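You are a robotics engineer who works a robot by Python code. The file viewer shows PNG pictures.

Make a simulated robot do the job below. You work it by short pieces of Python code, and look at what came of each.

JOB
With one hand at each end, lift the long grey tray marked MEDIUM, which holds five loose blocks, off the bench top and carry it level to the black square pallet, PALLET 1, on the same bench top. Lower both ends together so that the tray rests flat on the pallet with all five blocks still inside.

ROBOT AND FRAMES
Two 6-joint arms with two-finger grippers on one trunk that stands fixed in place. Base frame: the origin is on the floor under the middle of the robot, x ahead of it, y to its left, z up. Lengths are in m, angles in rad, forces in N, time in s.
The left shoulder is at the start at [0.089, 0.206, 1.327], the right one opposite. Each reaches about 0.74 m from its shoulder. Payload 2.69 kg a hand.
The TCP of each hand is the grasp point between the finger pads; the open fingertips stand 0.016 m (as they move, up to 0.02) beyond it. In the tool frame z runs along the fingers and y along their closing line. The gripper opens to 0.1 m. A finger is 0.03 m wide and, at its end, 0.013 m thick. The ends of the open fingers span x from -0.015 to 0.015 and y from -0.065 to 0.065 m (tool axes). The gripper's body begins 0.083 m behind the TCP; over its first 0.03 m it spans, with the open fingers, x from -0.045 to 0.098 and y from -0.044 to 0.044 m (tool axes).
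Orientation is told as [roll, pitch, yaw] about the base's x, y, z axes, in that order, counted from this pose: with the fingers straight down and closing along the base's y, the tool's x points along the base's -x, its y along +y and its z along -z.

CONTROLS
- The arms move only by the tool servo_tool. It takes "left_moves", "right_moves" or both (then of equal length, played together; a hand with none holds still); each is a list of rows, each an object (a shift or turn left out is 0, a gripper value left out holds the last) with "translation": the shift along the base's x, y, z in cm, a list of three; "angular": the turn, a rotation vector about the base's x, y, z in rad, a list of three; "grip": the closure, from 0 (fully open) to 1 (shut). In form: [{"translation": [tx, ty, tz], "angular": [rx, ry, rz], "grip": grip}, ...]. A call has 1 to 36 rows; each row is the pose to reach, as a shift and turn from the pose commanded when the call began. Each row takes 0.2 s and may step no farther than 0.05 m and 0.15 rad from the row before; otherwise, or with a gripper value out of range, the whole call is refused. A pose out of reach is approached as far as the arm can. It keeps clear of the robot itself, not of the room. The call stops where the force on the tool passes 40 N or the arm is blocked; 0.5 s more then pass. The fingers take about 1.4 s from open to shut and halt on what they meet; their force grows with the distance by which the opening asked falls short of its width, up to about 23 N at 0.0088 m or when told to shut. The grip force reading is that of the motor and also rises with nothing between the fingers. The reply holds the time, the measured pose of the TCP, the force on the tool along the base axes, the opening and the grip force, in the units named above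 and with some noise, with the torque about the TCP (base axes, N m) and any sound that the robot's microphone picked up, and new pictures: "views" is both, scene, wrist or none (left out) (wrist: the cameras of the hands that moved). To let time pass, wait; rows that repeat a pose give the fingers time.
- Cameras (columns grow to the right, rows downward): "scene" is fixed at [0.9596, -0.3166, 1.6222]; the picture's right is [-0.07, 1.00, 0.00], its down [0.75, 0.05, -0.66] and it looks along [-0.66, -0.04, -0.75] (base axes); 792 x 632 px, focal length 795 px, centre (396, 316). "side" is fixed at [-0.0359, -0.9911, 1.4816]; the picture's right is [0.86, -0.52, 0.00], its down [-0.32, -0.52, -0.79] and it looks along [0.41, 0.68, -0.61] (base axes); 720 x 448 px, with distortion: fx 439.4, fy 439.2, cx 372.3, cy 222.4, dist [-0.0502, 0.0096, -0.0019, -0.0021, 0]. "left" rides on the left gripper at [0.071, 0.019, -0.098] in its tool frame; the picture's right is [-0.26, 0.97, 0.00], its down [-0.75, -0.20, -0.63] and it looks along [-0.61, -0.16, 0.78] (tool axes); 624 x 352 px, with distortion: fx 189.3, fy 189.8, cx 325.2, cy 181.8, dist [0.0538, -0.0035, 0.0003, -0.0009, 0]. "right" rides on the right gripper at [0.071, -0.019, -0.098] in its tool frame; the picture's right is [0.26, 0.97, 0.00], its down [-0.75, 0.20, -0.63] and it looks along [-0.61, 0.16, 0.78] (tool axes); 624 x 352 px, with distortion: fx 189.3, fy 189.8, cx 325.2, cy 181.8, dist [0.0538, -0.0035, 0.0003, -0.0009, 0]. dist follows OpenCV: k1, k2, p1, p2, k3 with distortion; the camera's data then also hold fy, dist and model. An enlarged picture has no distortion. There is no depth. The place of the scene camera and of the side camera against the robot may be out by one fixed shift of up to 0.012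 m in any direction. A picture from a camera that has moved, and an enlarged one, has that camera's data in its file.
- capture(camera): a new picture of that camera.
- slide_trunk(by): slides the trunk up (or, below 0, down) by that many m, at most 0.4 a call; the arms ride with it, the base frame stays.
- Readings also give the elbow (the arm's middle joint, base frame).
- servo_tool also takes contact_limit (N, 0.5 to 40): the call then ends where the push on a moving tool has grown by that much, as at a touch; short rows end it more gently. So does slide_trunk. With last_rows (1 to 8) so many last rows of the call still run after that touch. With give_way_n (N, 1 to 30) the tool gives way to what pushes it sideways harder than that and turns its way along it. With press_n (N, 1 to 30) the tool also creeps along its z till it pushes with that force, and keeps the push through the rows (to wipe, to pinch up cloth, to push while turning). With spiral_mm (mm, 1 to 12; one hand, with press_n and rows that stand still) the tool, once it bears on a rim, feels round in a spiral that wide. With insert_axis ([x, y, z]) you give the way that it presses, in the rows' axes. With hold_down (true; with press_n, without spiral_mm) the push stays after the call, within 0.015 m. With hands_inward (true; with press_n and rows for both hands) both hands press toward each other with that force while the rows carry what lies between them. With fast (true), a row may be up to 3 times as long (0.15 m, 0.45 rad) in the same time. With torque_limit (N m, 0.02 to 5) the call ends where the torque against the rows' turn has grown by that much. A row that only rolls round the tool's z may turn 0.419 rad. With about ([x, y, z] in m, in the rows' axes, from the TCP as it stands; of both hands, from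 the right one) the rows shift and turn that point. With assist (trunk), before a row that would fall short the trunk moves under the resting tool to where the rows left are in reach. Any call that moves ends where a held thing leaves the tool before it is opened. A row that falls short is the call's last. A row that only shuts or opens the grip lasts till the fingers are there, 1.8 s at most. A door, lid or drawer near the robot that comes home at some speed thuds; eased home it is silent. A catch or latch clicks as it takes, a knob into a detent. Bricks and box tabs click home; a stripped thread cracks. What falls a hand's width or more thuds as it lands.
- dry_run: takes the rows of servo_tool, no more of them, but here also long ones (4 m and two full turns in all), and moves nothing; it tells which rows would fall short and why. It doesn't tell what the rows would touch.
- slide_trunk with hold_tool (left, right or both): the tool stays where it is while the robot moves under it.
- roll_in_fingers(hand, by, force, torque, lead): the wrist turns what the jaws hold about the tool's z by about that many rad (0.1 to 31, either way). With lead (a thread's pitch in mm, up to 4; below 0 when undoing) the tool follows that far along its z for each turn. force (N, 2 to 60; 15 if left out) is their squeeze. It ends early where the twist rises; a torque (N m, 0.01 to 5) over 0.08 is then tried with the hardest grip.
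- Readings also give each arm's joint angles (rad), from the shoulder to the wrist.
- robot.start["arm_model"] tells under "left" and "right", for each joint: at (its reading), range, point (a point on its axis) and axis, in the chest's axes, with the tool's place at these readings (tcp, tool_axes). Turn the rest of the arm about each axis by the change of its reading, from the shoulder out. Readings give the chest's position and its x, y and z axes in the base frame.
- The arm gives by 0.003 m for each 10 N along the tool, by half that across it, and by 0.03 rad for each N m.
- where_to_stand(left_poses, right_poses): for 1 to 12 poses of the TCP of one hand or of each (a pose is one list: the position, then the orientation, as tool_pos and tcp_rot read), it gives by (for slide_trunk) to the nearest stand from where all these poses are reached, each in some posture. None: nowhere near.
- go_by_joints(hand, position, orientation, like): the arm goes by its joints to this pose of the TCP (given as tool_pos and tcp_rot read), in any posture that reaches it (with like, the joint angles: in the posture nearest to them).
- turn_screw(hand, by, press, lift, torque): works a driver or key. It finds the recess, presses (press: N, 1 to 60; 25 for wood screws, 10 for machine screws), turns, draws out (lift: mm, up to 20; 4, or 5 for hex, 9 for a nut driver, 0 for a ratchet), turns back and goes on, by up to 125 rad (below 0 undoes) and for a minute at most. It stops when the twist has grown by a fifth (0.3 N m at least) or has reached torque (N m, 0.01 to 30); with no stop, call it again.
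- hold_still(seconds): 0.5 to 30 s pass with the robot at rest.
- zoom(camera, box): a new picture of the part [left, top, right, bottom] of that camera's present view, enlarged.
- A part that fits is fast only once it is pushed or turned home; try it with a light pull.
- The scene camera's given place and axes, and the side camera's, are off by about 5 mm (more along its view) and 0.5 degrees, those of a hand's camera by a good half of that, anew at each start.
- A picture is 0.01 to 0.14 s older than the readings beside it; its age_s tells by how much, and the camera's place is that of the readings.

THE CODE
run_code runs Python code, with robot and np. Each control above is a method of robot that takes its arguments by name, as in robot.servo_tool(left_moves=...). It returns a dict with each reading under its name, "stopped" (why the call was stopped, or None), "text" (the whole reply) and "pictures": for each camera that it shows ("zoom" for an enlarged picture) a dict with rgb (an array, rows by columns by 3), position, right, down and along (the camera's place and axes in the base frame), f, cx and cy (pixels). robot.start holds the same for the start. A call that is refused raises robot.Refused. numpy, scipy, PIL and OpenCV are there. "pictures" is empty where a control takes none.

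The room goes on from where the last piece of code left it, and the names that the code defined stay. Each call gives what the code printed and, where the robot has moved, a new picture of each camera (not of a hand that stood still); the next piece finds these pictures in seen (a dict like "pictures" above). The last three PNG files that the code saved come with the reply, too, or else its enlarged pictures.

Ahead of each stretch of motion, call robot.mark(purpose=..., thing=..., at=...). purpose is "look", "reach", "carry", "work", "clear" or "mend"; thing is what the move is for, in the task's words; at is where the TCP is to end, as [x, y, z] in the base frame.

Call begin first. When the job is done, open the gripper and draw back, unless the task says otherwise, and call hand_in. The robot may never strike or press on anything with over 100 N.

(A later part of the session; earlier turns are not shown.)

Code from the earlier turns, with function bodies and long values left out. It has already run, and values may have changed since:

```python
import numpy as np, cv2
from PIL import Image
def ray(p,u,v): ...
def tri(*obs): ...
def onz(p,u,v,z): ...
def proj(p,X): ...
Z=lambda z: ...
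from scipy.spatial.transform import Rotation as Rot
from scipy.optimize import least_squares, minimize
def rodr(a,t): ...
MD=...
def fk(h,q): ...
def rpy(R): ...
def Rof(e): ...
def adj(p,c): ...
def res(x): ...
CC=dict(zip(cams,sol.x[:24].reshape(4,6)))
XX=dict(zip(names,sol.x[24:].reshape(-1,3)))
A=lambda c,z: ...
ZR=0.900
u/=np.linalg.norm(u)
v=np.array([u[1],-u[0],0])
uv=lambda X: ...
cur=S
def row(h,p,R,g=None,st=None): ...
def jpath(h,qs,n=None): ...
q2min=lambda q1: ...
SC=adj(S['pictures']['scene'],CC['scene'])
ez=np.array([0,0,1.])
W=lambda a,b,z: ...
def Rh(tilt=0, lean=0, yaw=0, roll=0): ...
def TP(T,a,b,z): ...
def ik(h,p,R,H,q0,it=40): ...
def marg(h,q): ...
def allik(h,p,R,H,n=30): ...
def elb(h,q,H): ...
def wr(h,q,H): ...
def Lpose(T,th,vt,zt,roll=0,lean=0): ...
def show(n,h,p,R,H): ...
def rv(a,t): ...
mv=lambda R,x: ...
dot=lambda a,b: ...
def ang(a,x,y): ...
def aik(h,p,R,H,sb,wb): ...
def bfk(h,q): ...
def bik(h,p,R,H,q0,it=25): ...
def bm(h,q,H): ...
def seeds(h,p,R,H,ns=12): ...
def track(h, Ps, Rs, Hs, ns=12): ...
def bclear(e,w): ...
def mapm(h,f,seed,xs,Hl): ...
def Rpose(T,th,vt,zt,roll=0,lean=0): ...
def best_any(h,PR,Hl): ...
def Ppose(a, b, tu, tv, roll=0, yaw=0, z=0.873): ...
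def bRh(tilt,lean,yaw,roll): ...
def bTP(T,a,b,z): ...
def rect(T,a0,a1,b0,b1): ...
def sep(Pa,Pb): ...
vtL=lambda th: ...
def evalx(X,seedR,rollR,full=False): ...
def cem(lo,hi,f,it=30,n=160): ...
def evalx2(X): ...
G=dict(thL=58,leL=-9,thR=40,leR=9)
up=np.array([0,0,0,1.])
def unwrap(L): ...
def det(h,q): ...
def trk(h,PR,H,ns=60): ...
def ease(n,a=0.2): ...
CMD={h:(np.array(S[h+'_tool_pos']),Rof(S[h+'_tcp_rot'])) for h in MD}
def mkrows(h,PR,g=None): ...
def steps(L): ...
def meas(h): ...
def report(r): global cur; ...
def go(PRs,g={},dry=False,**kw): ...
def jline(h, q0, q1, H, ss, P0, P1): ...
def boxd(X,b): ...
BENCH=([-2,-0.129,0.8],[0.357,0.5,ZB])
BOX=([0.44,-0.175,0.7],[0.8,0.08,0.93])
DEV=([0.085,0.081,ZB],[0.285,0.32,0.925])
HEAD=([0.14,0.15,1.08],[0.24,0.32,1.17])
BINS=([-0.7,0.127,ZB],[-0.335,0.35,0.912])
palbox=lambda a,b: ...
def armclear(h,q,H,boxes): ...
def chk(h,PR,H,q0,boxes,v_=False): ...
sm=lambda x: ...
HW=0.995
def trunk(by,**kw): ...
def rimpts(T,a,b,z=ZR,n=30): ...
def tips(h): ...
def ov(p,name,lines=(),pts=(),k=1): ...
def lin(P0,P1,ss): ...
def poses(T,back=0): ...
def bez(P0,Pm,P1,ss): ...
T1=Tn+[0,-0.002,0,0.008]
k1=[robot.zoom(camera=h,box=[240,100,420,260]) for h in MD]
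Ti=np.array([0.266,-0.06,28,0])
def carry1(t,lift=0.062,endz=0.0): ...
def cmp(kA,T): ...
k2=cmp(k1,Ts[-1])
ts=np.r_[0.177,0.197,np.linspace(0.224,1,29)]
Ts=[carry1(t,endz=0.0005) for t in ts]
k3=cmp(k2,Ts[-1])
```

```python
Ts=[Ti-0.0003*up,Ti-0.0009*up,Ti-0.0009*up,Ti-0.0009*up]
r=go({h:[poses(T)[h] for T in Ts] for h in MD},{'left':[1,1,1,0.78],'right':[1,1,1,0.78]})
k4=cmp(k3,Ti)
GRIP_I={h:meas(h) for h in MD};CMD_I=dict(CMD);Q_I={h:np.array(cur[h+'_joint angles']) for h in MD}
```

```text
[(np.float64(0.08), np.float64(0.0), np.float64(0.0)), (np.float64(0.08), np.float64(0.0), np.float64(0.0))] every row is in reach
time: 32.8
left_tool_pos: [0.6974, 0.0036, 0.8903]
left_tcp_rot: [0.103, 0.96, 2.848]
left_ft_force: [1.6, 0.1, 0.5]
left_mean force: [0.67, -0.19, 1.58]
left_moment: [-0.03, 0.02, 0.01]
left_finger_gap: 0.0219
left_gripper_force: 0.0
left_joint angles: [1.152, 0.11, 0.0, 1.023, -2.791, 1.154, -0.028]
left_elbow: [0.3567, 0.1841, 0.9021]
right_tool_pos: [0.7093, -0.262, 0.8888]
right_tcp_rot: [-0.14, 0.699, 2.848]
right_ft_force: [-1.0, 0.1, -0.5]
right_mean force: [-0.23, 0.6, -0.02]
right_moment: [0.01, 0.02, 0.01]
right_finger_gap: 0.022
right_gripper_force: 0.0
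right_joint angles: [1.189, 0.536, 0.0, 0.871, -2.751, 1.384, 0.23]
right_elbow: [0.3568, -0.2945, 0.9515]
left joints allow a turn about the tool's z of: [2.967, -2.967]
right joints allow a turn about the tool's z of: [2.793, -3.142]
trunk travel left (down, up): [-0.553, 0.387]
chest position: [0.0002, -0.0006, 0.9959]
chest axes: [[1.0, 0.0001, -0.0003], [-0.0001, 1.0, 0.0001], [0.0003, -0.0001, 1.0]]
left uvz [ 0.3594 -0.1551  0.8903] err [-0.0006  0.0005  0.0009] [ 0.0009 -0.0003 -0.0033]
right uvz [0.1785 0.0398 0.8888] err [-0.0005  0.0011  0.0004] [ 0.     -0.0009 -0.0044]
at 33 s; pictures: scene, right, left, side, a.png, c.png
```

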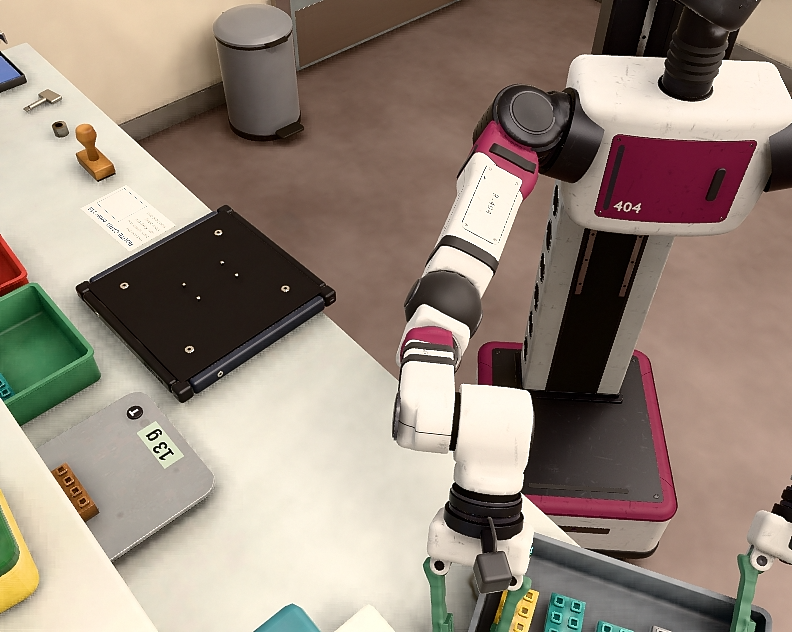

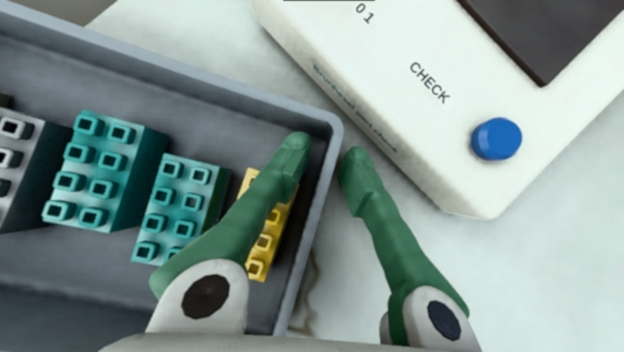

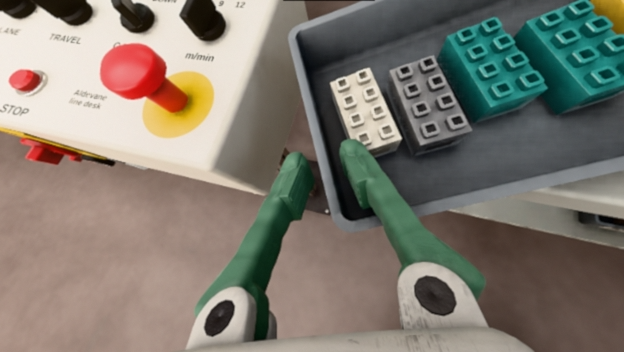

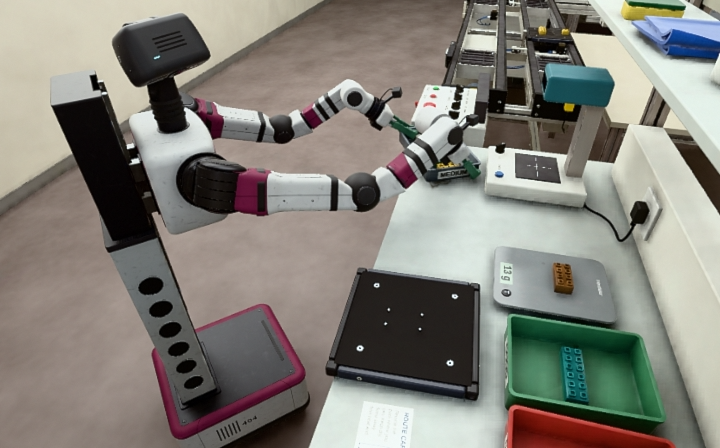

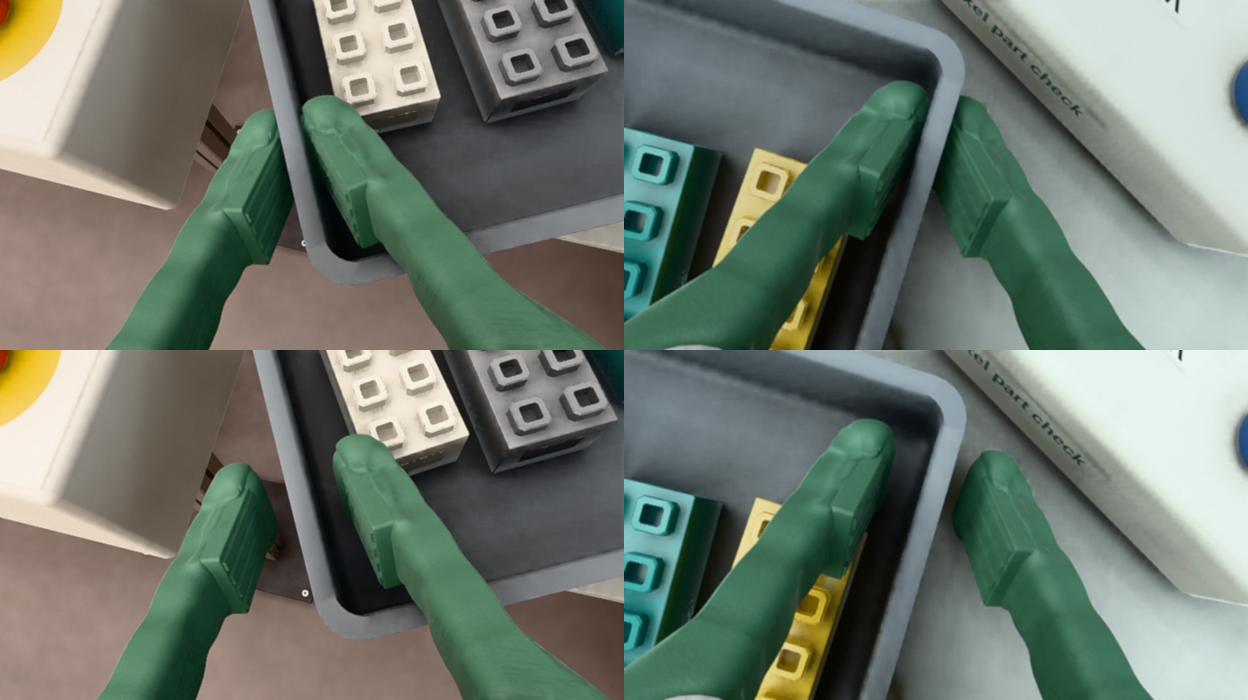

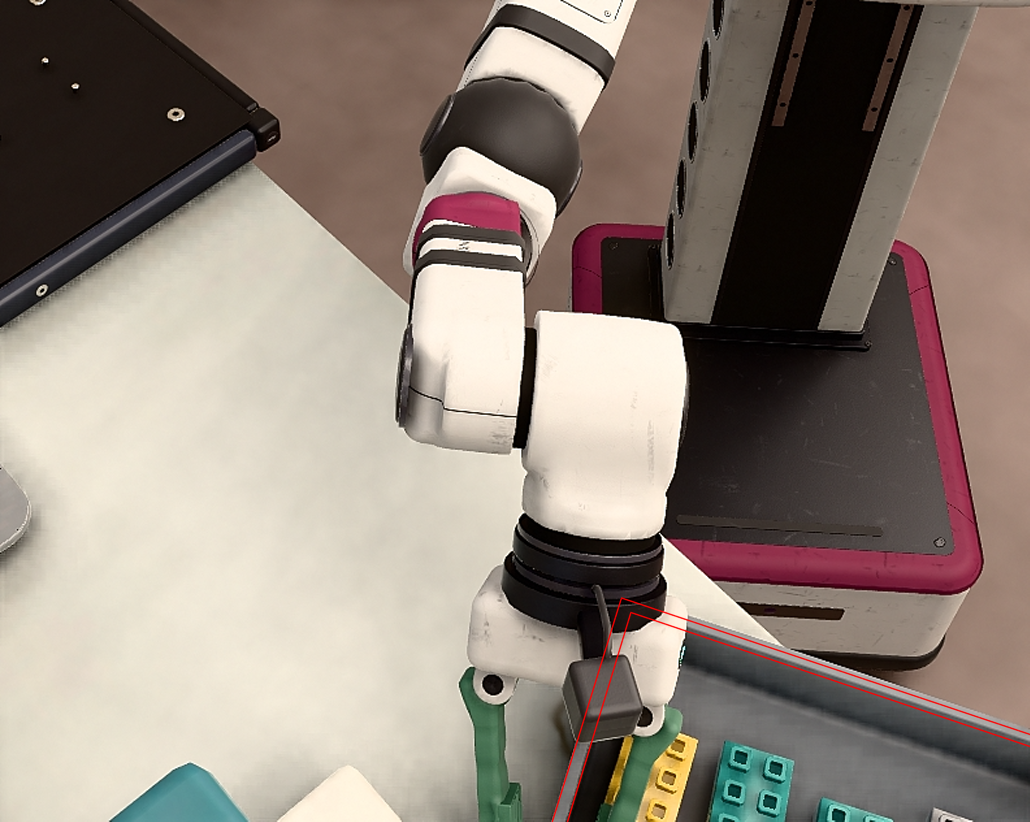

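```python
G1=dict(G)
def carry2(t,Tf,lift=0.05,endz=0.006):
    s=sm((t-0.14)/0.76);T=Ti+(Tf-Ti)*s;T[1]-=0.006*sm(t/0.2)*(1-s);T[3]=lift*sm(t/0.26)-(lift-Tf[3]-endz)*sm((t-0.72)/0.28);return T
for H in (0.995,1.015):
 for th,le in ((55,-6),(55,-9),(51,-9)):
  G.update(thL=th,leL=le,vL=-0.073+(0.012+(ZR-0.8858)*np.sin(np.radians(th)))/np.cos(np.radians(th)))
  for Tf in ([-0.02,-0.067,0,0.027],[-0.02,-0.067,-3,0.027]):
    Tf=np.array(Tf);Ts=[Ti]+[carry2(t,Tf,endz=-0.006) for t in np.arange(1,25)/24]
    print(H,th,le,round(G['vL'],4),Tf,[chk(h,[poses(T)[h] for T in Ts],H,Q_I[h],[BENCH,BOX,DEV,HEAD,palbox(-0.017,-0.056)])[0] for h in MD])
G.update(G1)
print([uv(TP(Ti,a,b,0.9)) for a in(-.1285,.1285) for b in(-.0785,.0785)])
```

```text
0.995 55 -6 -0.0318 [-0.02  -0.067  0.     0.027] ['left m -0.06 (row 24, c2) clear 0.123 (row 24) dq 0.04', 'right m 0.12 (row 0, c4) clear 0.013 (row 10) dq 0.10']
0.995 55 -6 -0.0318 [-0.02  -0.067 -3.     0.027] ['left m 0.03 (row 24, c2) clear 0.121 (row 24) dq 0.03', 'right m 0.12 (row 0, c4) clear 0.012 (row 10) dq 0.10']
0.995 55 -9 -0.0318 [-0.02  -0.067  0.     0.027] ['left m 0.02 (row 24, c2) clear 0.124 (row 24) dq 0.04', 'right m 0.12 (row 0, c4) clear 0.013 (row 10) dq 0.10']
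0.995 55 -9 -0.0318 [-0.02  -0.067 -3.     0.027] ['left m 0.10 (row 24, c2) clear 0.121 (row 24) dq 0.03', 'right m 0.12 (row 0, c4) clear 0.012 (row 10) dq 0.10']
0.995 51 -9 -0.0364 [-0.02  -0.067  0.     0.027] ['left m 0.07 (row 24, c2) clear 0.131 (row 24) dq 0.04', 'right m 0.12 (row 0, c4) clear 0.013 (row 10) dq 0.10']
0.995 51 -9 -0.0364 [-0.02  -0.067 -3.     0.027] ['left m 0.14 (row 24, c2) clear 0.129 (row 24) dq 0.03', 'right m 0.12 (row 0, c4) clear 0.012 (row 10) dq 0.10']
1.015 55 -6 -0.0318 [-0.02  -0.067  0.     0.027] ['left m -0.13 (row 24, c2) clear 0.123 (row 24) dq 0.04', 'right m 0.11 (row 0, c4) clear 0.020 (row 10) dq 0.10']
1.015 55 -6 -0.0318 [-0.02  -0.067 -3.     0.027] ['left m -0.03 (row 24, c2) clear 0.121 (row 24) dq 0.03', 'right m 0.11 (row 0, c4) clear 0.019 (row 10) dq 0.10']
1.015 55 -9 -0.0318 [-0.02  -0.067  0.     0.027] ['left m -0.05 (row 24, c2) clear 0.124 (row 24) dq 0.04', 'right m 0.11 (row 0, c4) clear 0.020 (row 10) dq 0.10']
1.015 55 -9 -0.0318 [-0.02  -0.067 -3.     0.027] ['left m 0.05 (row 24, c2) clear 0.121 (row 24) dq 0.03', 'right m 0.11 (row 0, c4) clear 0.019 (row 10) dq 0.10']
1.015 51 -9 -0.0364 [-0.02  -0.067  0.     0.027] ['left m 0.00 (row 24, c2) clear 0.131 (row 24) dq 0.04', 'right m 0.11 (row 0, c4) clear 0.020 (row 10) dq 0.10']
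1.015 51 -9 -0.0364 [-0.02  -0.067 -3.     0.027] ['left m 0.09 (row 24, c2) clear 0.129 (row 24) dq 0.03', 'right m 0.11 (row 0, c4) clear 0.019 (row 10) dq 0.10']
[array([ 0.1157, -0.069 ,  0.9   ]), array([0.1894, 0.0696, 0.9   ]), array([ 0.3426, -0.1896,  0.9   ]), array([ 0.4163, -0.051 ,  0.9   ])]
at 33 s; pictures: none, as the robot has not moved
```

```python
HP=1.16
robot.mark(purpose='clear',thing='grey tray marked MEDIUM',at=[float(a) for a in CMD['right'][0]+(HP-HW)*ez])
r=trunk(HP-cur['chest position'][2])
PA=Ppose(-0.513,-0.0255,0,0,0,2.2,z=0.873);PAup=Ppose(-0.513,-0.0255,0,0,0,2.2,z=0.93)
qa,e=ik('right',*PAup,HP,[-0.1,1.5,0,0.5,-1.5,1.5,-2.0]);print(qa,e)
qc=np.array(cur['right_joint angles'])
ss=ease(30,0.15)
PR=jline('right',qc,qa,HP,ss,CMD['right'],PAup)
print(np.array([uv(p) for p,R in PR])[::3])
print(chk('right',PR+[PA],HP,qc,[BENCH,DEV,HEAD,BINS])[0])
PR2=lin(CMD['right'],PAup,ss);print(chk('right',PR2+[PA],HP,qc,[BENCH,DEV,HEAD,BINS])[0])
go({'right':PR2+[PA]},dry=True)
```

```text
time: 35.5
left_tool_pos: [0.6989, 0.0017, 1.0537]
left_tcp_rot: [0.1, 0.962, 2.846]
left_ft_force: [0.0, -0.5, -0.1]
left_moment: [0.01, -0.02, 0.01]
left_finger_gap: 0.0219
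left_gripper_force: 0.0
left_joint angles: [1.145, 0.108, 0.0, 1.03, -2.793, 1.154, -0.028]
left_elbow: [0.3571, 0.1887, 1.0668]
right_tool_pos: [0.71, -0.2629, 1.0516]
right_tcp_rot: [-0.14, 0.699, 2.848]
right_ft_force: [0.5, 0.0, -0.1]
right_moment: [0.0, -0.01, 0.01]
right_finger_gap: 0.022
right_gripper_force: 0.1
right_joint angles: [1.183, 0.534, 0.0, 0.874, -2.751, 1.382, 0.23]
right_elbow: [0.3558, -0.2978, 1.1155]
trunk travel left (down, up): [-0.717, 0.223]
chest position: [0.0005, 0.0011, 1.1597]
chest axes: [[1.0, 0.0, -0.0007], [0.0, 1.0, 0.0002], [0.0007, -0.0002, 1.0]]
left uvz [ 0.3591 -0.1527  1.0537] err [ 0.0009 -0.0014  0.0005] [ 0.002  -0.0028 -0.0028]
right uvz [0.1783 0.0409 1.0516] err [ 0.0002  0.0002 -0.0006] [ 0.     -0.0009 -0.0044]
[-0.3164  1.5892  0.      0.4728 -1.2863  1.4636 -2.0365] 9.067578379488016e-07
[[ 0.1751  0.042   1.0488]
 [ 0.1292  0.0555  0.9998]
 [ 0.0386  0.0669  0.9248]
 [-0.058   0.0646  0.8694]
 [-0.1556  0.0524  0.8352]
 [-0.2498  0.0344  0.8224]
 [-0.3365  0.0143  0.8297]
 [-0.4118 -0.0042  0.8549]
 [-0.4724 -0.0183  0.8943]
 [-0.5076 -0.0248  0.9319]]
right m 0.11 (row 29, c7) clear 0.089 (row 14) dq 0.18
right m -1.08 (row 23, c7) clear 0.150 (row 0) dq 0.23
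[(np.float64(5.7), np.float64(0.049), np.float64(0.049))] right hand would fall short: row 21, 22, 23, 24, 25 (row 21: the arm can't take that pose from this posture; short by 0.02 m and 0.035 rad; another posture of the arm reaches the last pose; with assist the robot looks for a place from which the rows are in reach)
at 36 s; pictures: scene, right, left, side
```

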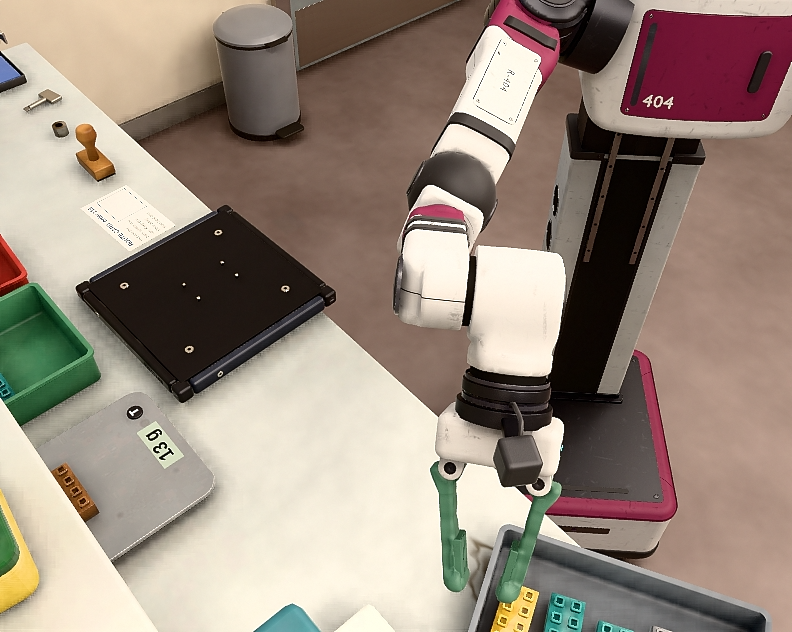

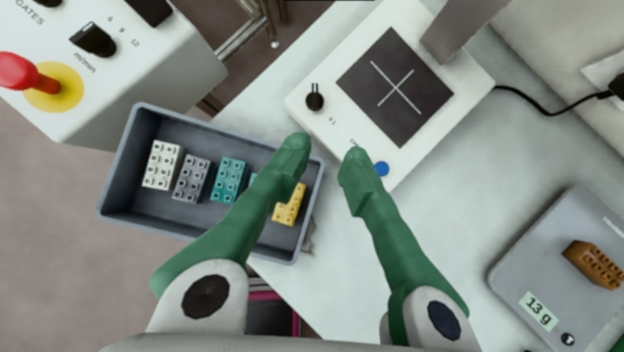

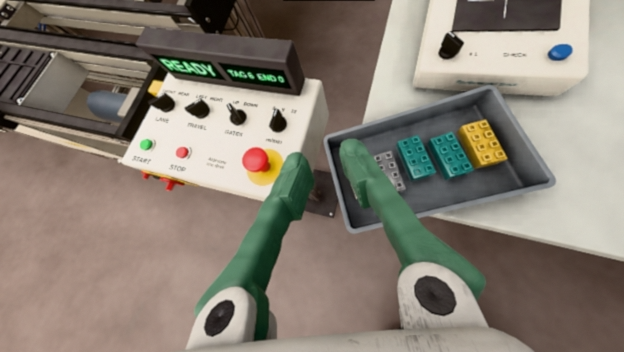

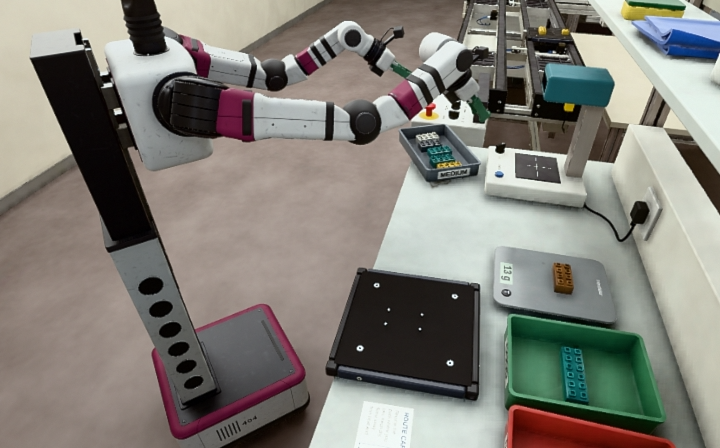

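```python
from scipy.interpolate import CubicSpline, PchipInterpolator
def resample(fun,n,a=0.15,wr_=0.25):
    tt=np.linspace(0,1,301);PR=[fun(t) for t in tt];p=np.array([x for x,_ in PR]);Rr=Rot.from_matrix(np.array([x for _,x in PR]))
    d=np.r_[0,np.cumsum(np.hypot(np.linalg.norm(np.diff(p,axis=0),axis=1),wr_*(Rr[1:]*Rr[:-1].inv()).magnitude())+1e-9)]
    return [fun(t) for t in np.interp(ease(n,a)*d[-1],d,tt)]
def lowtip(P_,g=0.1): return min((P_[0]+P_[1]@[x,y,0.018])[2] for x in(-.015,.015) for y in(-g/2-.015,g/2+.015))
P0=CMD['right'];a0=uv(P0[0]);PAup=Ppose(-0.514,-0.0255,0,0,0,2.2,z=0.905)
def reachA(t):
    k=[0,0.3,0.6,0.8,0.93,1]
    w=PchipInterpolator(k,np.array([a0,[-0.04,0.025,0.99],[-0.26,0.0,0.94],[-0.41,-0.018,0.93],[-0.498,-0.025,0.927],uv(PAup[0])]))(t)
    return W(*w),lin(P0,PAup,[1-(1-min(1,t/0.85))**1.5])[0][1]
PR=resample(reachA,25,0.2)
print(chk('right',PR+[PA],HP,qc,[BENCH,DEV,HEAD,BINS])[0]);print(np.array([[uv(p[0])[0],lowtip(p)] for p in PR]).T.round(3))
PB=Ppose(-0.154,-0.0607,3,0,0,-2,z=0.873)
go({'right':PR+[PA]+lin(PA,PB,np.linspace(0.1,1,10))},dry=True)
print(chk('right',lin(PA,PB,np.linspace(0,1,20)),HP,qa,[BENCH,DEV,HEAD,BINS])[0])
```

```text
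right m 0.13 (row 0, c4) clear 0.149 (row 0) dq 0.15
[[ 0.175  0.166  0.15   0.129  0.101  0.069  0.037  0.005 -0.028 -0.061
  -0.094 -0.128 -0.162 -0.197 -0.233 -0.269 -0.306 -0.343 -0.381 -0.42
  -0.456 -0.484 -0.503 -0.512 -0.514]
 [ 1.021  1.019  1.015  1.01   1.003  0.996  0.987  0.977  0.968  0.96
   0.951  0.942  0.934  0.927  0.921  0.918  0.915  0.914  0.912  0.911
   0.911  0.91   0.908  0.9    0.897]]
[(np.float64(3.9), np.float64(0.089), np.float64(0.089))] every row is in reach
right m 0.15 (row 0, c7) clear 0.146 (row 19) dq 0.16
at 36 s; pictures: scene, side
```

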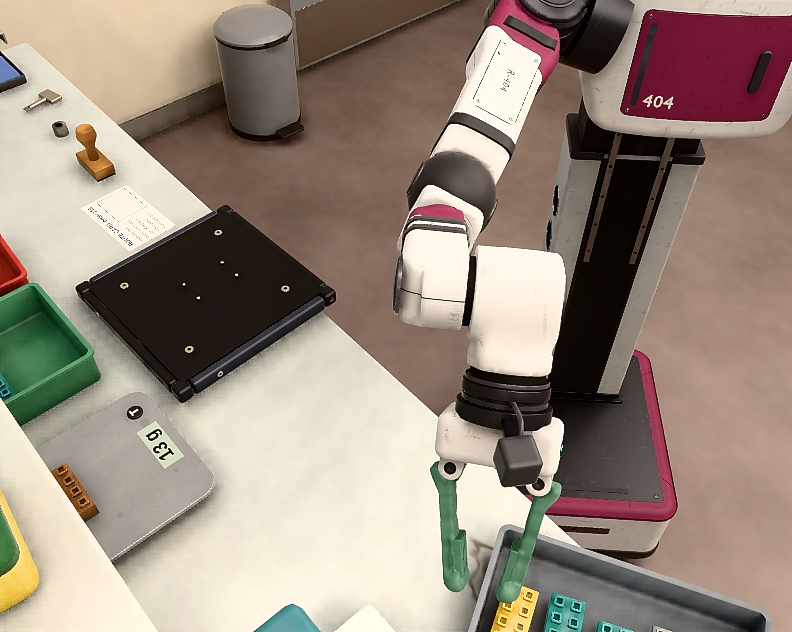

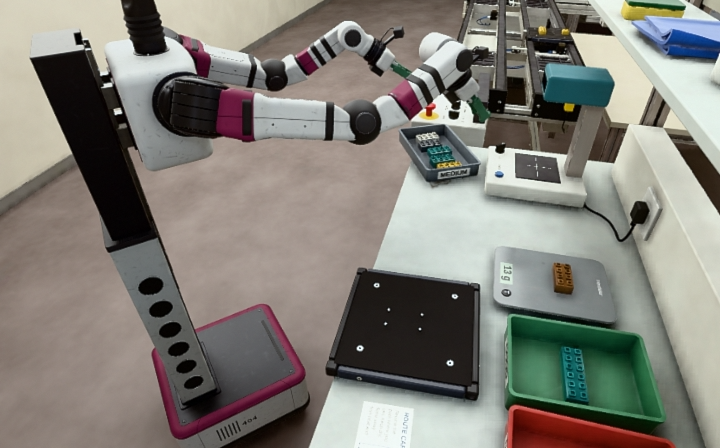

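```python
robot.mark(purpose='reach',thing='PALLET 1',at=[float(a) for a in PA[0]])
PR=resample(reachA,28,0.22)+lin(PAup,PA,[0.18,0.45,0.72,0.92,1])
gg=list(0.78*(1-sm(np.arange(1,len(PR)+1)/18)))
r=go({'right':PR},{'right':gg})
zs=robot.zoom(camera='side',box=[310,300,490,430])
```

```text
[(np.float64(3.56), np.float64(0.082), np.float64(0.082))] every row is in reach
time: 42.4
left_tool_pos: [0.6983, 0.0031, 1.0541]
left_tcp_rot: [0.098, 0.962, 2.846]
left_ft_force: [0.2, 0.5, -0.2]
left_moment: [0.0, -0.01, -0.04]
left_finger_gap: 0.0219
left_gripper_force: 0.0
left_joint angles: [1.147, 0.11, 0.0, 1.03, -2.793, 1.155, -0.028]
left_elbow: [0.3571, 0.1887, 1.0668]
right_tool_pos: [0.176, -0.7087, 0.8823]
right_tcp_rot: [0.002, 0.001, -2.309]
right_ft_force: [-1.1, -0.6, -0.4]
right_moment: [-0.01, 0.03, 0.04]
right_finger_gap: 0.1
right_gripper_force: 0.0
right_joint angles: [-0.194, 1.457, 0.0, 0.414, -1.442, 1.398, -2.068]
right_elbow: [0.0688, -0.4996, 1.1207]
right joints allow a turn about the tool's z of: [5.061, -0.873]
trunk travel left (down, up): [-0.717, 0.223]
chest position: [0.0, 0.0009, 1.1597]
chest axes: [[1.0, 0.0, -0.0002], [0.0, 1.0, 0.0004], [0.0002, -0.0004, 1.0]]
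left uvz [ 0.3596 -0.1541  1.0541] err [0.0003 0.     0.0009] [ 0.0031 -0.0031 -0.0012]
right uvz [-0.514  -0.0269  0.8823] err [-0.0017  0.0002 -0.0002] [-0.0006 -0.0022  0.001 ]
at 42 s; pictures: scene, right, side, 211_zoom.png
```

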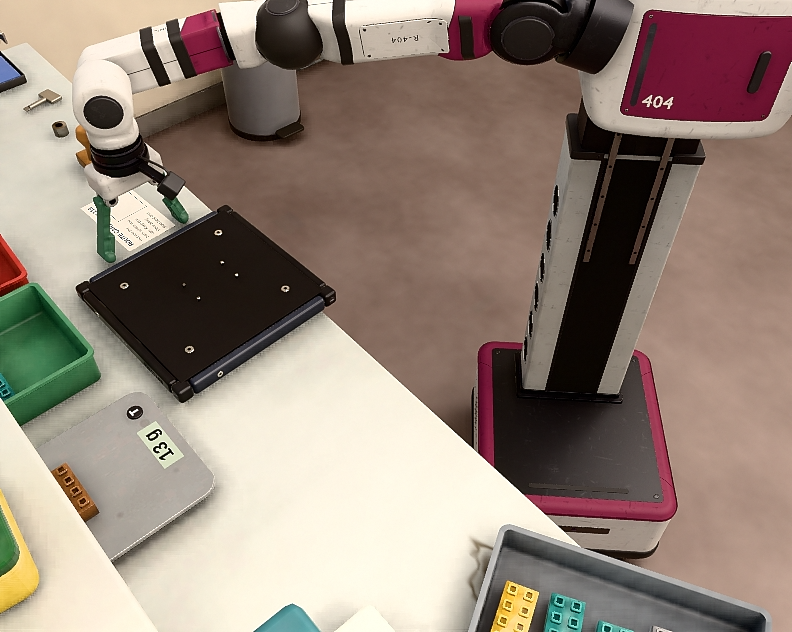

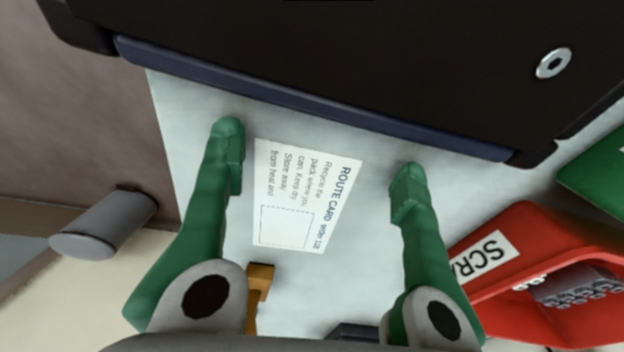

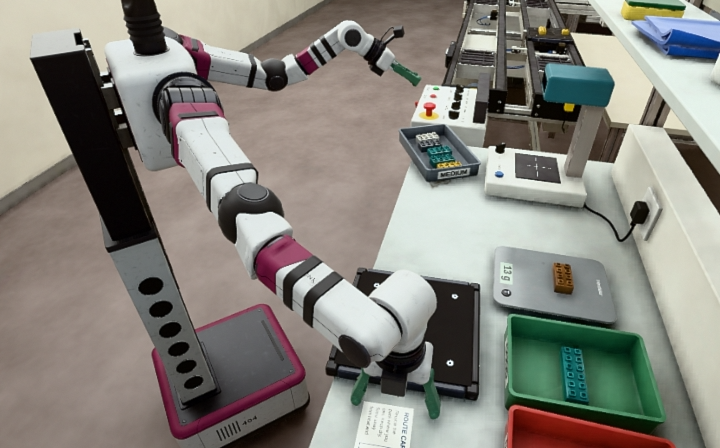

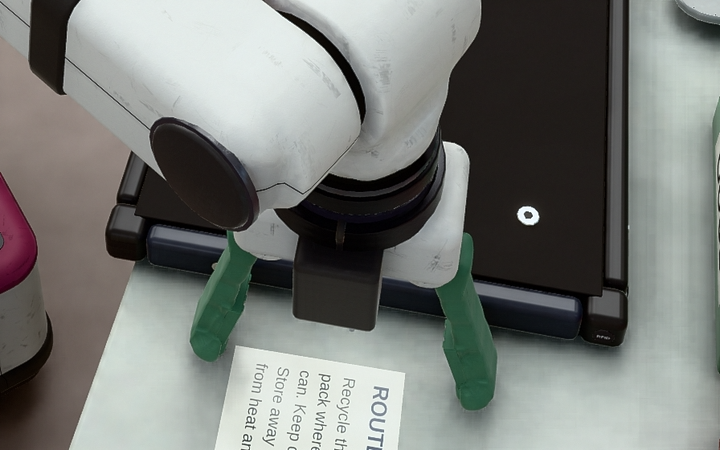

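```python
robot.mark(purpose='work',thing='PALLET 1, slid along the bench into reach of both hands',at=[float(a) for a in PB[0]])
L=np.linalg.norm(PB[0]-PA[0])
ds=np.r_[0.003,0.007,0.010,np.arange(0.012,0.0241,0.002),0.027,0.031,0.035]
r=go({'right':lin(PA,PB,ds/L)},contact_limit=18)
def blob(p,X,rad=9):
    c=proj(p,X)[0];g=p['rgb'].astype(float).mean(2);yy,xx=np.mgrid[:g.shape[0],:g.shape[1]]
    for k in range(3):
        w=(np.hypot(xx-c[0],yy-c[1])<rad)*np.maximum(g-110,0)
        if w.sum()<50:return None
        c=np.array([(w*xx).sum(),(w*yy).sum()])/w.sum()
    return c
SL=np.array([uv(XX[n])[:2] for n in('s1','s2','s3','s4')]);PC0=SL.mean(0)
def palfit(guess,pic,use=(0,1,2,3),rad=9):
    def pts(g):
        a=np.radians(g[2]-2.2);return (SL-PC0)@np.array([[np.cos(a),-np.sin(a)],[np.sin(a),np.cos(a)]])+g[:2]
    ob={}
    for i in use:
        c=blob(pic,W(*pts(np.array(guess))[i],0.884),rad)
        if c is not None:ob[i]=uv(onz(pic,*c,0.884))[:2]
    s=least_squares(lambda g:np.concatenate([pts(g)[i]-o for i,o in ob.items()]),guess)
    return s.x,list(ob),np.abs(s.fun).max()
print(palfit([*PC0,2.2],SC),palfit([PC0[0]+0.02,PC0[1]-0.002,2.2],adj(robot.capture(camera='scene')['pictures']['scene'],CC['scene'])))
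```

```text
[(np.float64(0.4), np.float64(0.001), np.float64(0.001))] every row is in reach
time: 45.4
left_tool_pos: [0.6966, 0.0021, 1.0554]
left_tcp_rot: [0.099, 0.962, 2.845]
left_ft_force: [0.2, 0.9, 0.8]
left_moment: [0.02, -0.04, 0.02]
left_finger_gap: 0.0219
left_gripper_force: 0.1
left_joint angles: [1.148, 0.11, 0.0, 1.026, -2.791, 1.154, -0.028]
left_elbow: [0.3574, 0.182, 1.0673]
right_tool_pos: [0.1975, -0.6832, 0.8827]
right_tcp_rot: [0.002, 0.007, -2.312]
right_ft_force: [-2.0, -2.3, -0.2]
right_moment: [-0.07, -0.01, -0.08]
right_finger_gap: 0.1
right_gripper_force: 0.0
right_joint angles: [-0.353, 1.504, 0.0, 0.681, -1.325, 1.326, -1.868]
right_elbow: [0.0544, -0.5012, 1.1371]
right joints allow a turn about the tool's z of: [4.712, -1.047]
trunk travel left (down, up): [-0.717, 0.223]
chest position: [-0.0013, 0.0003, 1.1594]
chest axes: [[1.0, 0.0001, 0.0006], [-0.0001, 1.0, 0.0008], [-0.0006, -0.0008, 1.0]]
left uvz [ 0.3577 -0.1546  1.0554] err [-0.0014 -0.001   0.0022] [ 0.0025 -0.0029 -0.003 ]
right uvz [-0.4808 -0.0294  0.8827] err [-0.0022 -0.0015  0.0002] [ 0.0002 -0.0026  0.0051]
(array([-0.3678, -0.0306,  2.2203]), [0, 1, 2, 3], np.float64(0.0005842663134351667)) (array([-0.3482, -0.0318,  2.1509]), [0, 1, 2, 3], np.float64(0.000409996825154163))
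at 45 s; pictures: scene, right, side
```

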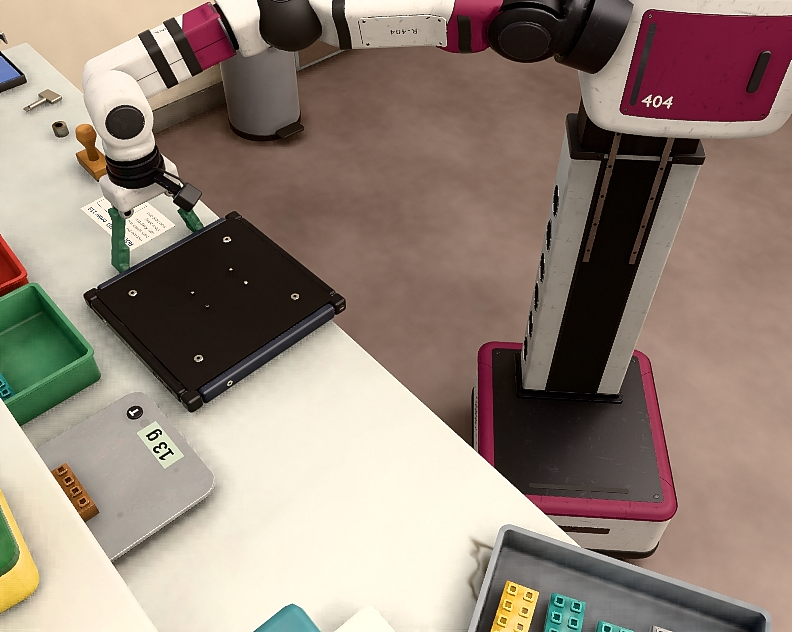

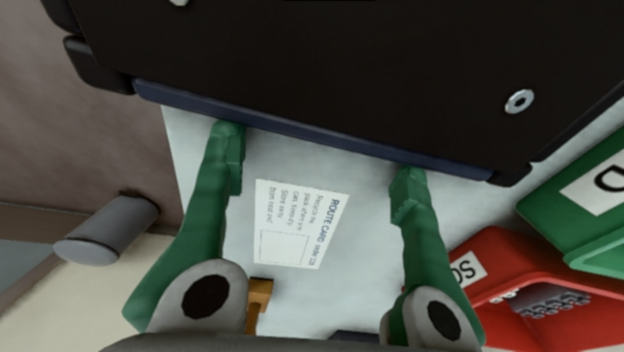

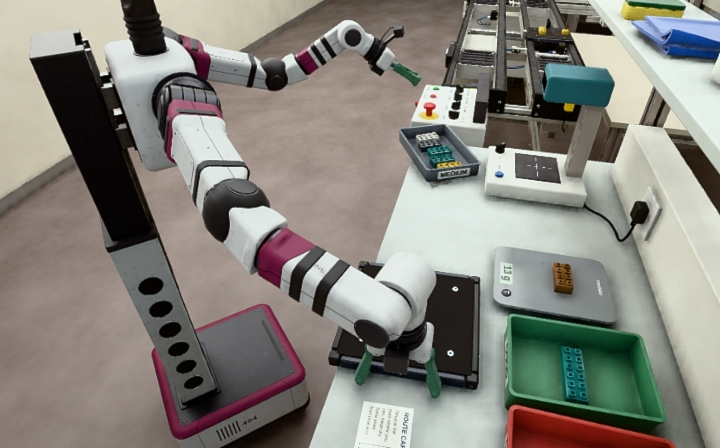

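```python
s0=0.035/L;s1=1-0.028/L
r=go({'right':lin(PA,PB,s0+(s1-s0)*ease(24,0.2))})
scn=lambda:adj(robot.capture(camera='scene')['pictures']['scene'],CC['scene'])
a=uv(meas('right')[0]);print(palfit([a[0]+0.133,a[1]+0.003,-1.6],scn(),rad=13))
```

```text
[(np.float64(1.55), np.float64(0.004), np.float64(0.004))] every row is in reach
time: 50.5
left_tool_pos: [0.6959, 0.0029, 1.0558]
left_tcp_rot: [0.099, 0.962, 2.845]
left_ft_force: [0.5, -0.2, -0.2]
left_moment: [0.02, 0.01, 0.0]
left_finger_gap: 0.0219
left_gripper_force: 0.1
left_joint angles: [1.148, 0.11, 0.0, 1.028, -2.791, 1.154, -0.03]
left_elbow: [0.3574, 0.182, 1.0673]
right_tool_pos: [0.3841, -0.4508, 0.8841]
right_tcp_rot: [0.006, 0.049, -2.379]
right_ft_force: [-1.8, -2.5, 0.0]
right_moment: [-0.09, -0.07, -0.04]
right_finger_gap: 0.1
right_gripper_force: 0.1
right_joint angles: [0.22, 1.176, 0.0, 1.442, -1.95, 1.693, -0.812]
right_elbow: [0.1386, -0.4741, 1.0572]
right joints allow a turn about the tool's z of: [3.665, -2.094]
trunk travel left (down, up): [-0.717, 0.223]
chest position: [-0.0013, 0.0007, 1.1595]
chest axes: [[1.0, 0.0003, 0.0006], [-0.0003, 1.0, 0.0005], [-0.0006, -0.0005, 1.0]]
left uvz [ 0.3578 -0.1556  1.0558] err [-0.0021 -0.0002  0.0026] [ 0.0025 -0.0029 -0.003 ]
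right uvz [-0.1842 -0.0595  0.8841] err [-0.0024 -0.0003  0.0016] [-0.0037 -0.0046 -0.0017]
(array([-0.0526, -0.0492, -1.7983]), [0, 1, 2, 3], np.float64(0.0002898434185206432))
at 51 s; pictures: scene, right, side
```

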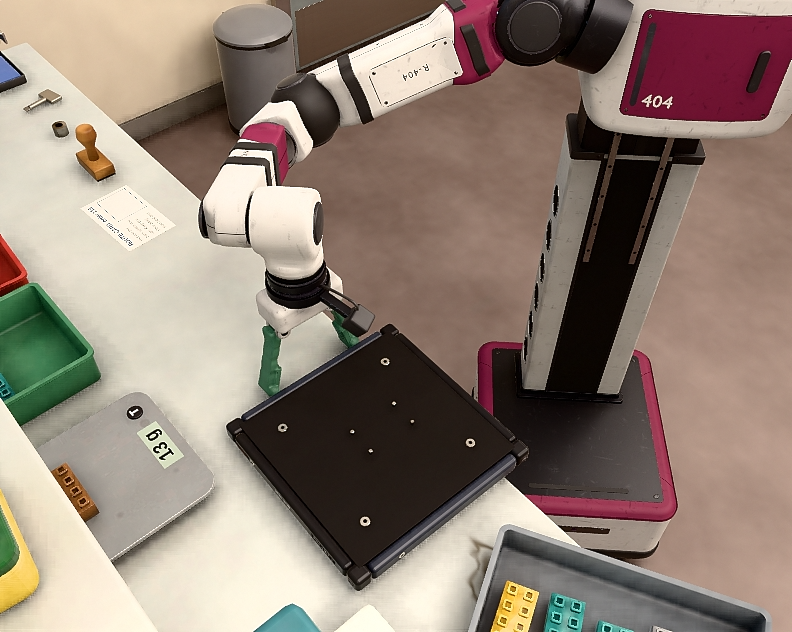

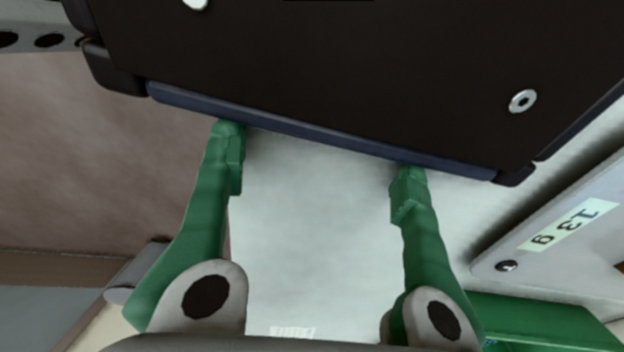

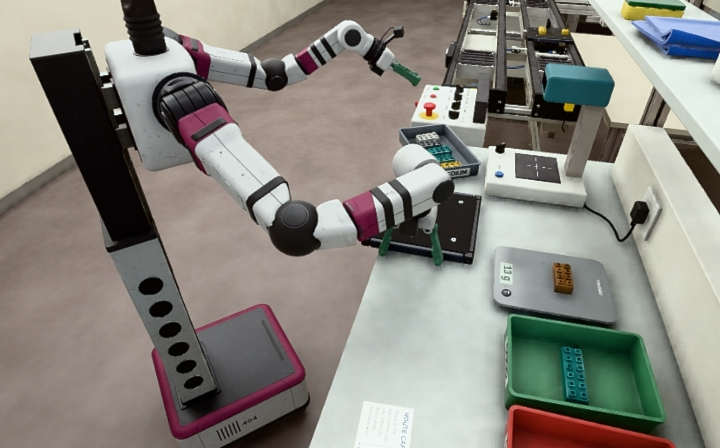

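```python
PB2=(CMD['right'][0]+0.0335*u-0.007*v-0.0005*ez,PB[1])
r=go({'right':lin(CMD['right'],PB2,ease(6,0.4))})
sc=scn();PAL=palfit([-0.019,-0.0555,-2],sc,rad=13);print(PAL)
zs=robot.zoom(camera='scene',box=[380,420,792,632]);ov(A('scene',zs),'c.png',[rimpts(Ti,.1285,.0785),rimpts(Ti,.1223,.0728)],[],1.5)
```

```text
[(np.float64(0.93), np.float64(0.002), np.float64(0.002))] every row is in reach
time: 52.2
left_tool_pos: [0.6961, 0.0025, 1.0563]
left_tcp_rot: [0.099, 0.962, 2.845]
left_ft_force: [0.8, -0.7, 0.6]
left_moment: [-0.05, -0.03, 0.01]
left_finger_gap: 0.0219
left_gripper_force: 0.1
left_joint angles: [1.148, 0.11, 0.0, 1.026, -2.791, 1.154, -0.03]
left_elbow: [0.3574, 0.182, 1.0673]
right_tool_pos: [0.4042, -0.4213, 0.8829]
right_tcp_rot: [-0.002, 0.057, -2.383]
right_ft_force: [-1.7, -2.3, 1.2]
right_moment: [-0.1, -0.07, -0.04]
right_finger_gap: 0.1
right_gripper_force: 0.2
right_joint angles: [0.309, 1.079, 0.0, 1.456, -2.037, 1.773, -0.757]
right_elbow: [0.1639, -0.4601, 1.043]
right joints allow a turn about the tool's z of: [3.665, -2.094]
trunk travel left (down, up): [-0.717, 0.223]
chest position: [-0.0014, 0.0006, 1.1595]
chest axes: [[1.0, -0.0001, 0.0006], [0.0001, 1.0, 0.0006], [-0.0006, -0.0006, 1.0]]
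left uvz [ 0.3577 -0.1552  1.0563] err [-0.0019 -0.0006  0.0031] [ 0.0025 -0.0029 -0.003 ]
right uvz [-0.1491 -0.0659  0.8829] err [-0.0008  0.0005  0.0009] [ 0.0046 -0.002   0.0004]
(array([-0.0188, -0.053 , -2.1247]), [0, 1, 2, 3], np.float64(0.0002288080128387826))
at 52 s; pictures: scene, right, side, c.png
```

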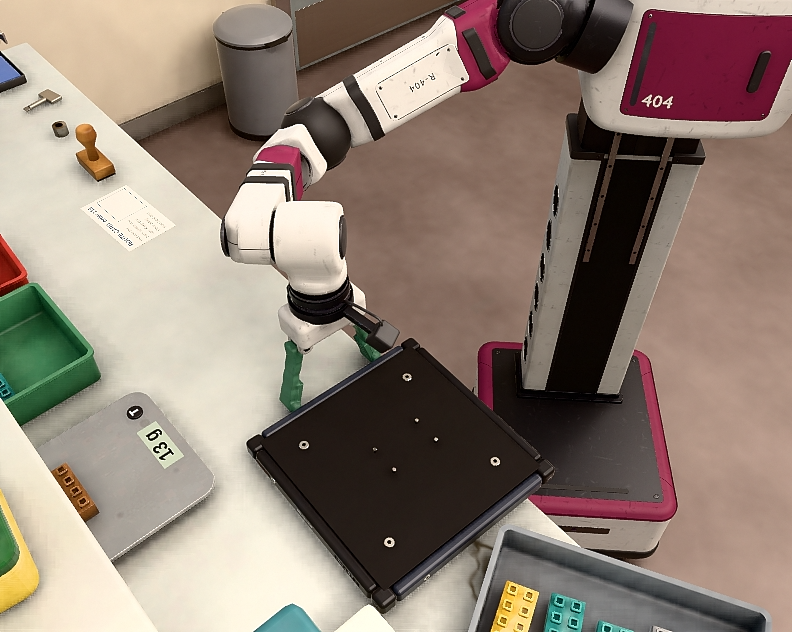

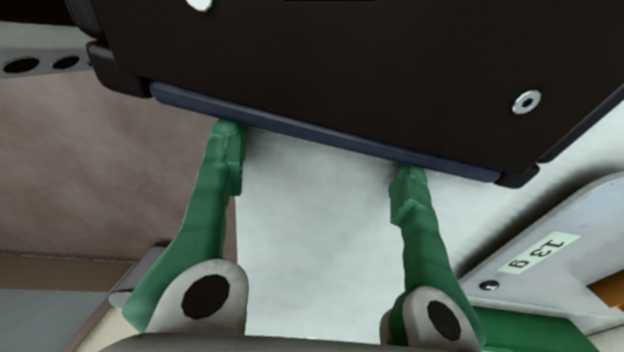

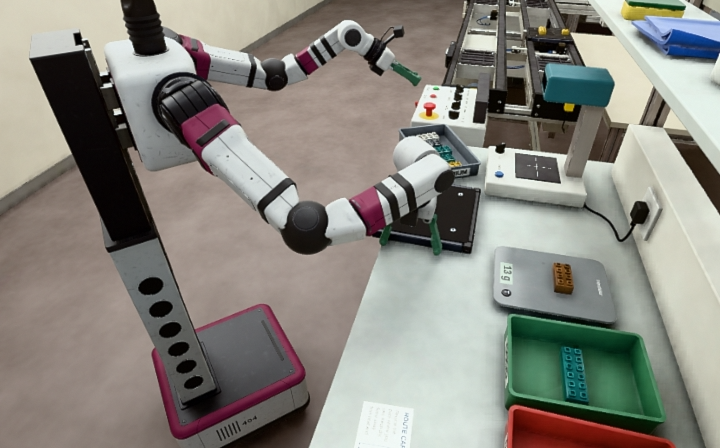

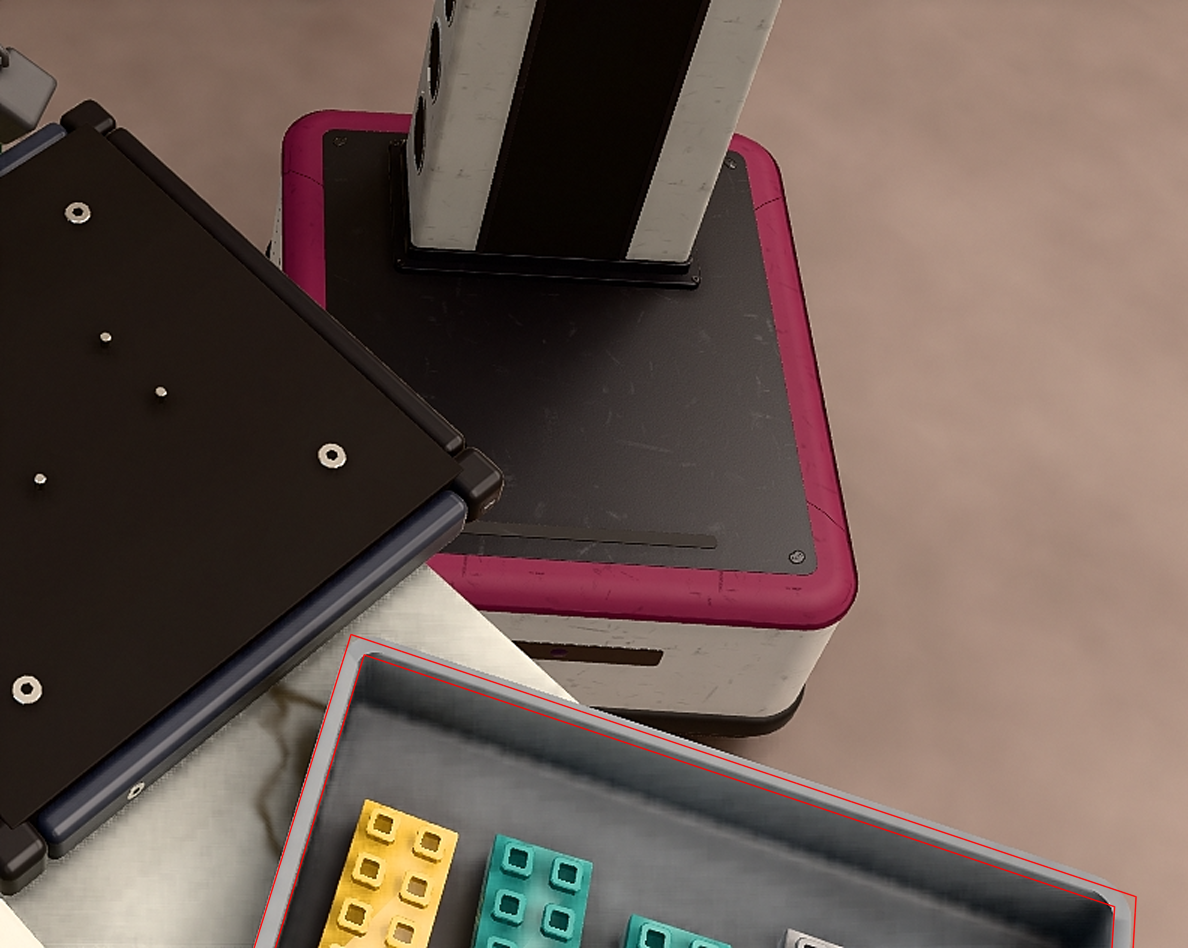

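```python
pins=np.array([uv(onz(sc,*blob(sc,onz(sc,*px,0.888),4),0.888)) for px in((417,420),(436,439),(394,469))]);print(pins,(pins[0]+pins[2])/2)
Ti=np.array([0.266,-0.0603,28.2,0])
Tf=np.array([-0.0215,-0.064,-2.3,0.027]);HW=0.998
G.update(thL=52,leL=-8.5,uL=0.1253,zL=0.885,vL=-0.0343,uR=-0.1243,zR=0.8825,vR=0.0535)
dz=(cur['chest position'][2]-HW)*ez
# both hands wait 8 mm above their grips for when the trunk is down again
END={h:(poses(Ti+0.012*up)[h][0]+dz,poses(Ti)[h][1]) for h in MD}
P0=CMD['right'];a0=uv(P0[0])
def reachB(t):
    w=PchipInterpolator([0,0.06,0.14,0.35,0.7,1],np.array([a0,a0+[-0.005,0.002,0.018],a0+[-0.001,0.012,0.043],[-0.08,-0.005,0.975],[0.055,0.03,1.03],uv(END['right'][0])]))(t)
    return W(*w),lin(P0,END['right'],[np.clip((t-0.05)/0.95,0,1)])[0][1]
PRs={'right':resample(reachB,20,0.3),'left':lin(CMD['left'],END['left'],ease(20,0.3))}
print(chk('right',PRs['right'],HP,cur['right_joint angles'],[BENCH,DEV,HEAD,BINS])[0]);print(np.array([[uv(p[0])[0],lowtip(p)] for p in PRs['right']]).T.round(3))
Ts=[Ti]+[carry2(t,Tf,lift=0.06,endz=-0.007) for t in np.arange(1,16)/15]
print([chk(h,[poses(T)[h] for T in Ts],HW,Q_I[h],[BENCH,BOX,DEV,HEAD,palbox(-0.019,-0.053)])[0] for h in MD])
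go({h:PRs[h]+[(poses(T)[h][0]+dz,poses(T)[h][1]) for T in Ts] for h in MD},dry=True)
```

```text
[[-0.0359 -0.0943  0.888 ]
 [-0.0035 -0.0932  0.888 ]
 [-0.0054 -0.0345  0.888 ]] [-0.0207 -0.0644  0.888 ]
right m 0.12 (row 19, c4) clear 0.146 (row 0) dq 0.10
[[-0.15  -0.153 -0.154 -0.151 -0.143 -0.124 -0.099 -0.074 -0.048 -0.021
   0.006  0.034  0.062  0.091  0.117  0.139  0.156  0.168  0.175  0.178]
 [ 0.866  0.875  0.886  0.9    0.915  0.929  0.942  0.955  0.967  0.978
   0.989  1.     1.009  1.016  1.022  1.026  1.029  1.031  1.032  1.033]]
['left m 0.09 (row 15, c2) clear 0.126 (row 15) dq 0.05', 'right m 0.12 (row 0, c4) clear 0.019 (row 6) dq 0.16']
[(np.float64(3.39), np.float64(0.07), np.float64(0.07)), (np.float64(4.36), np.float64(0.087), np.float64(0.087))] every row is in reach
at 52 s; pictures: scene, side
```

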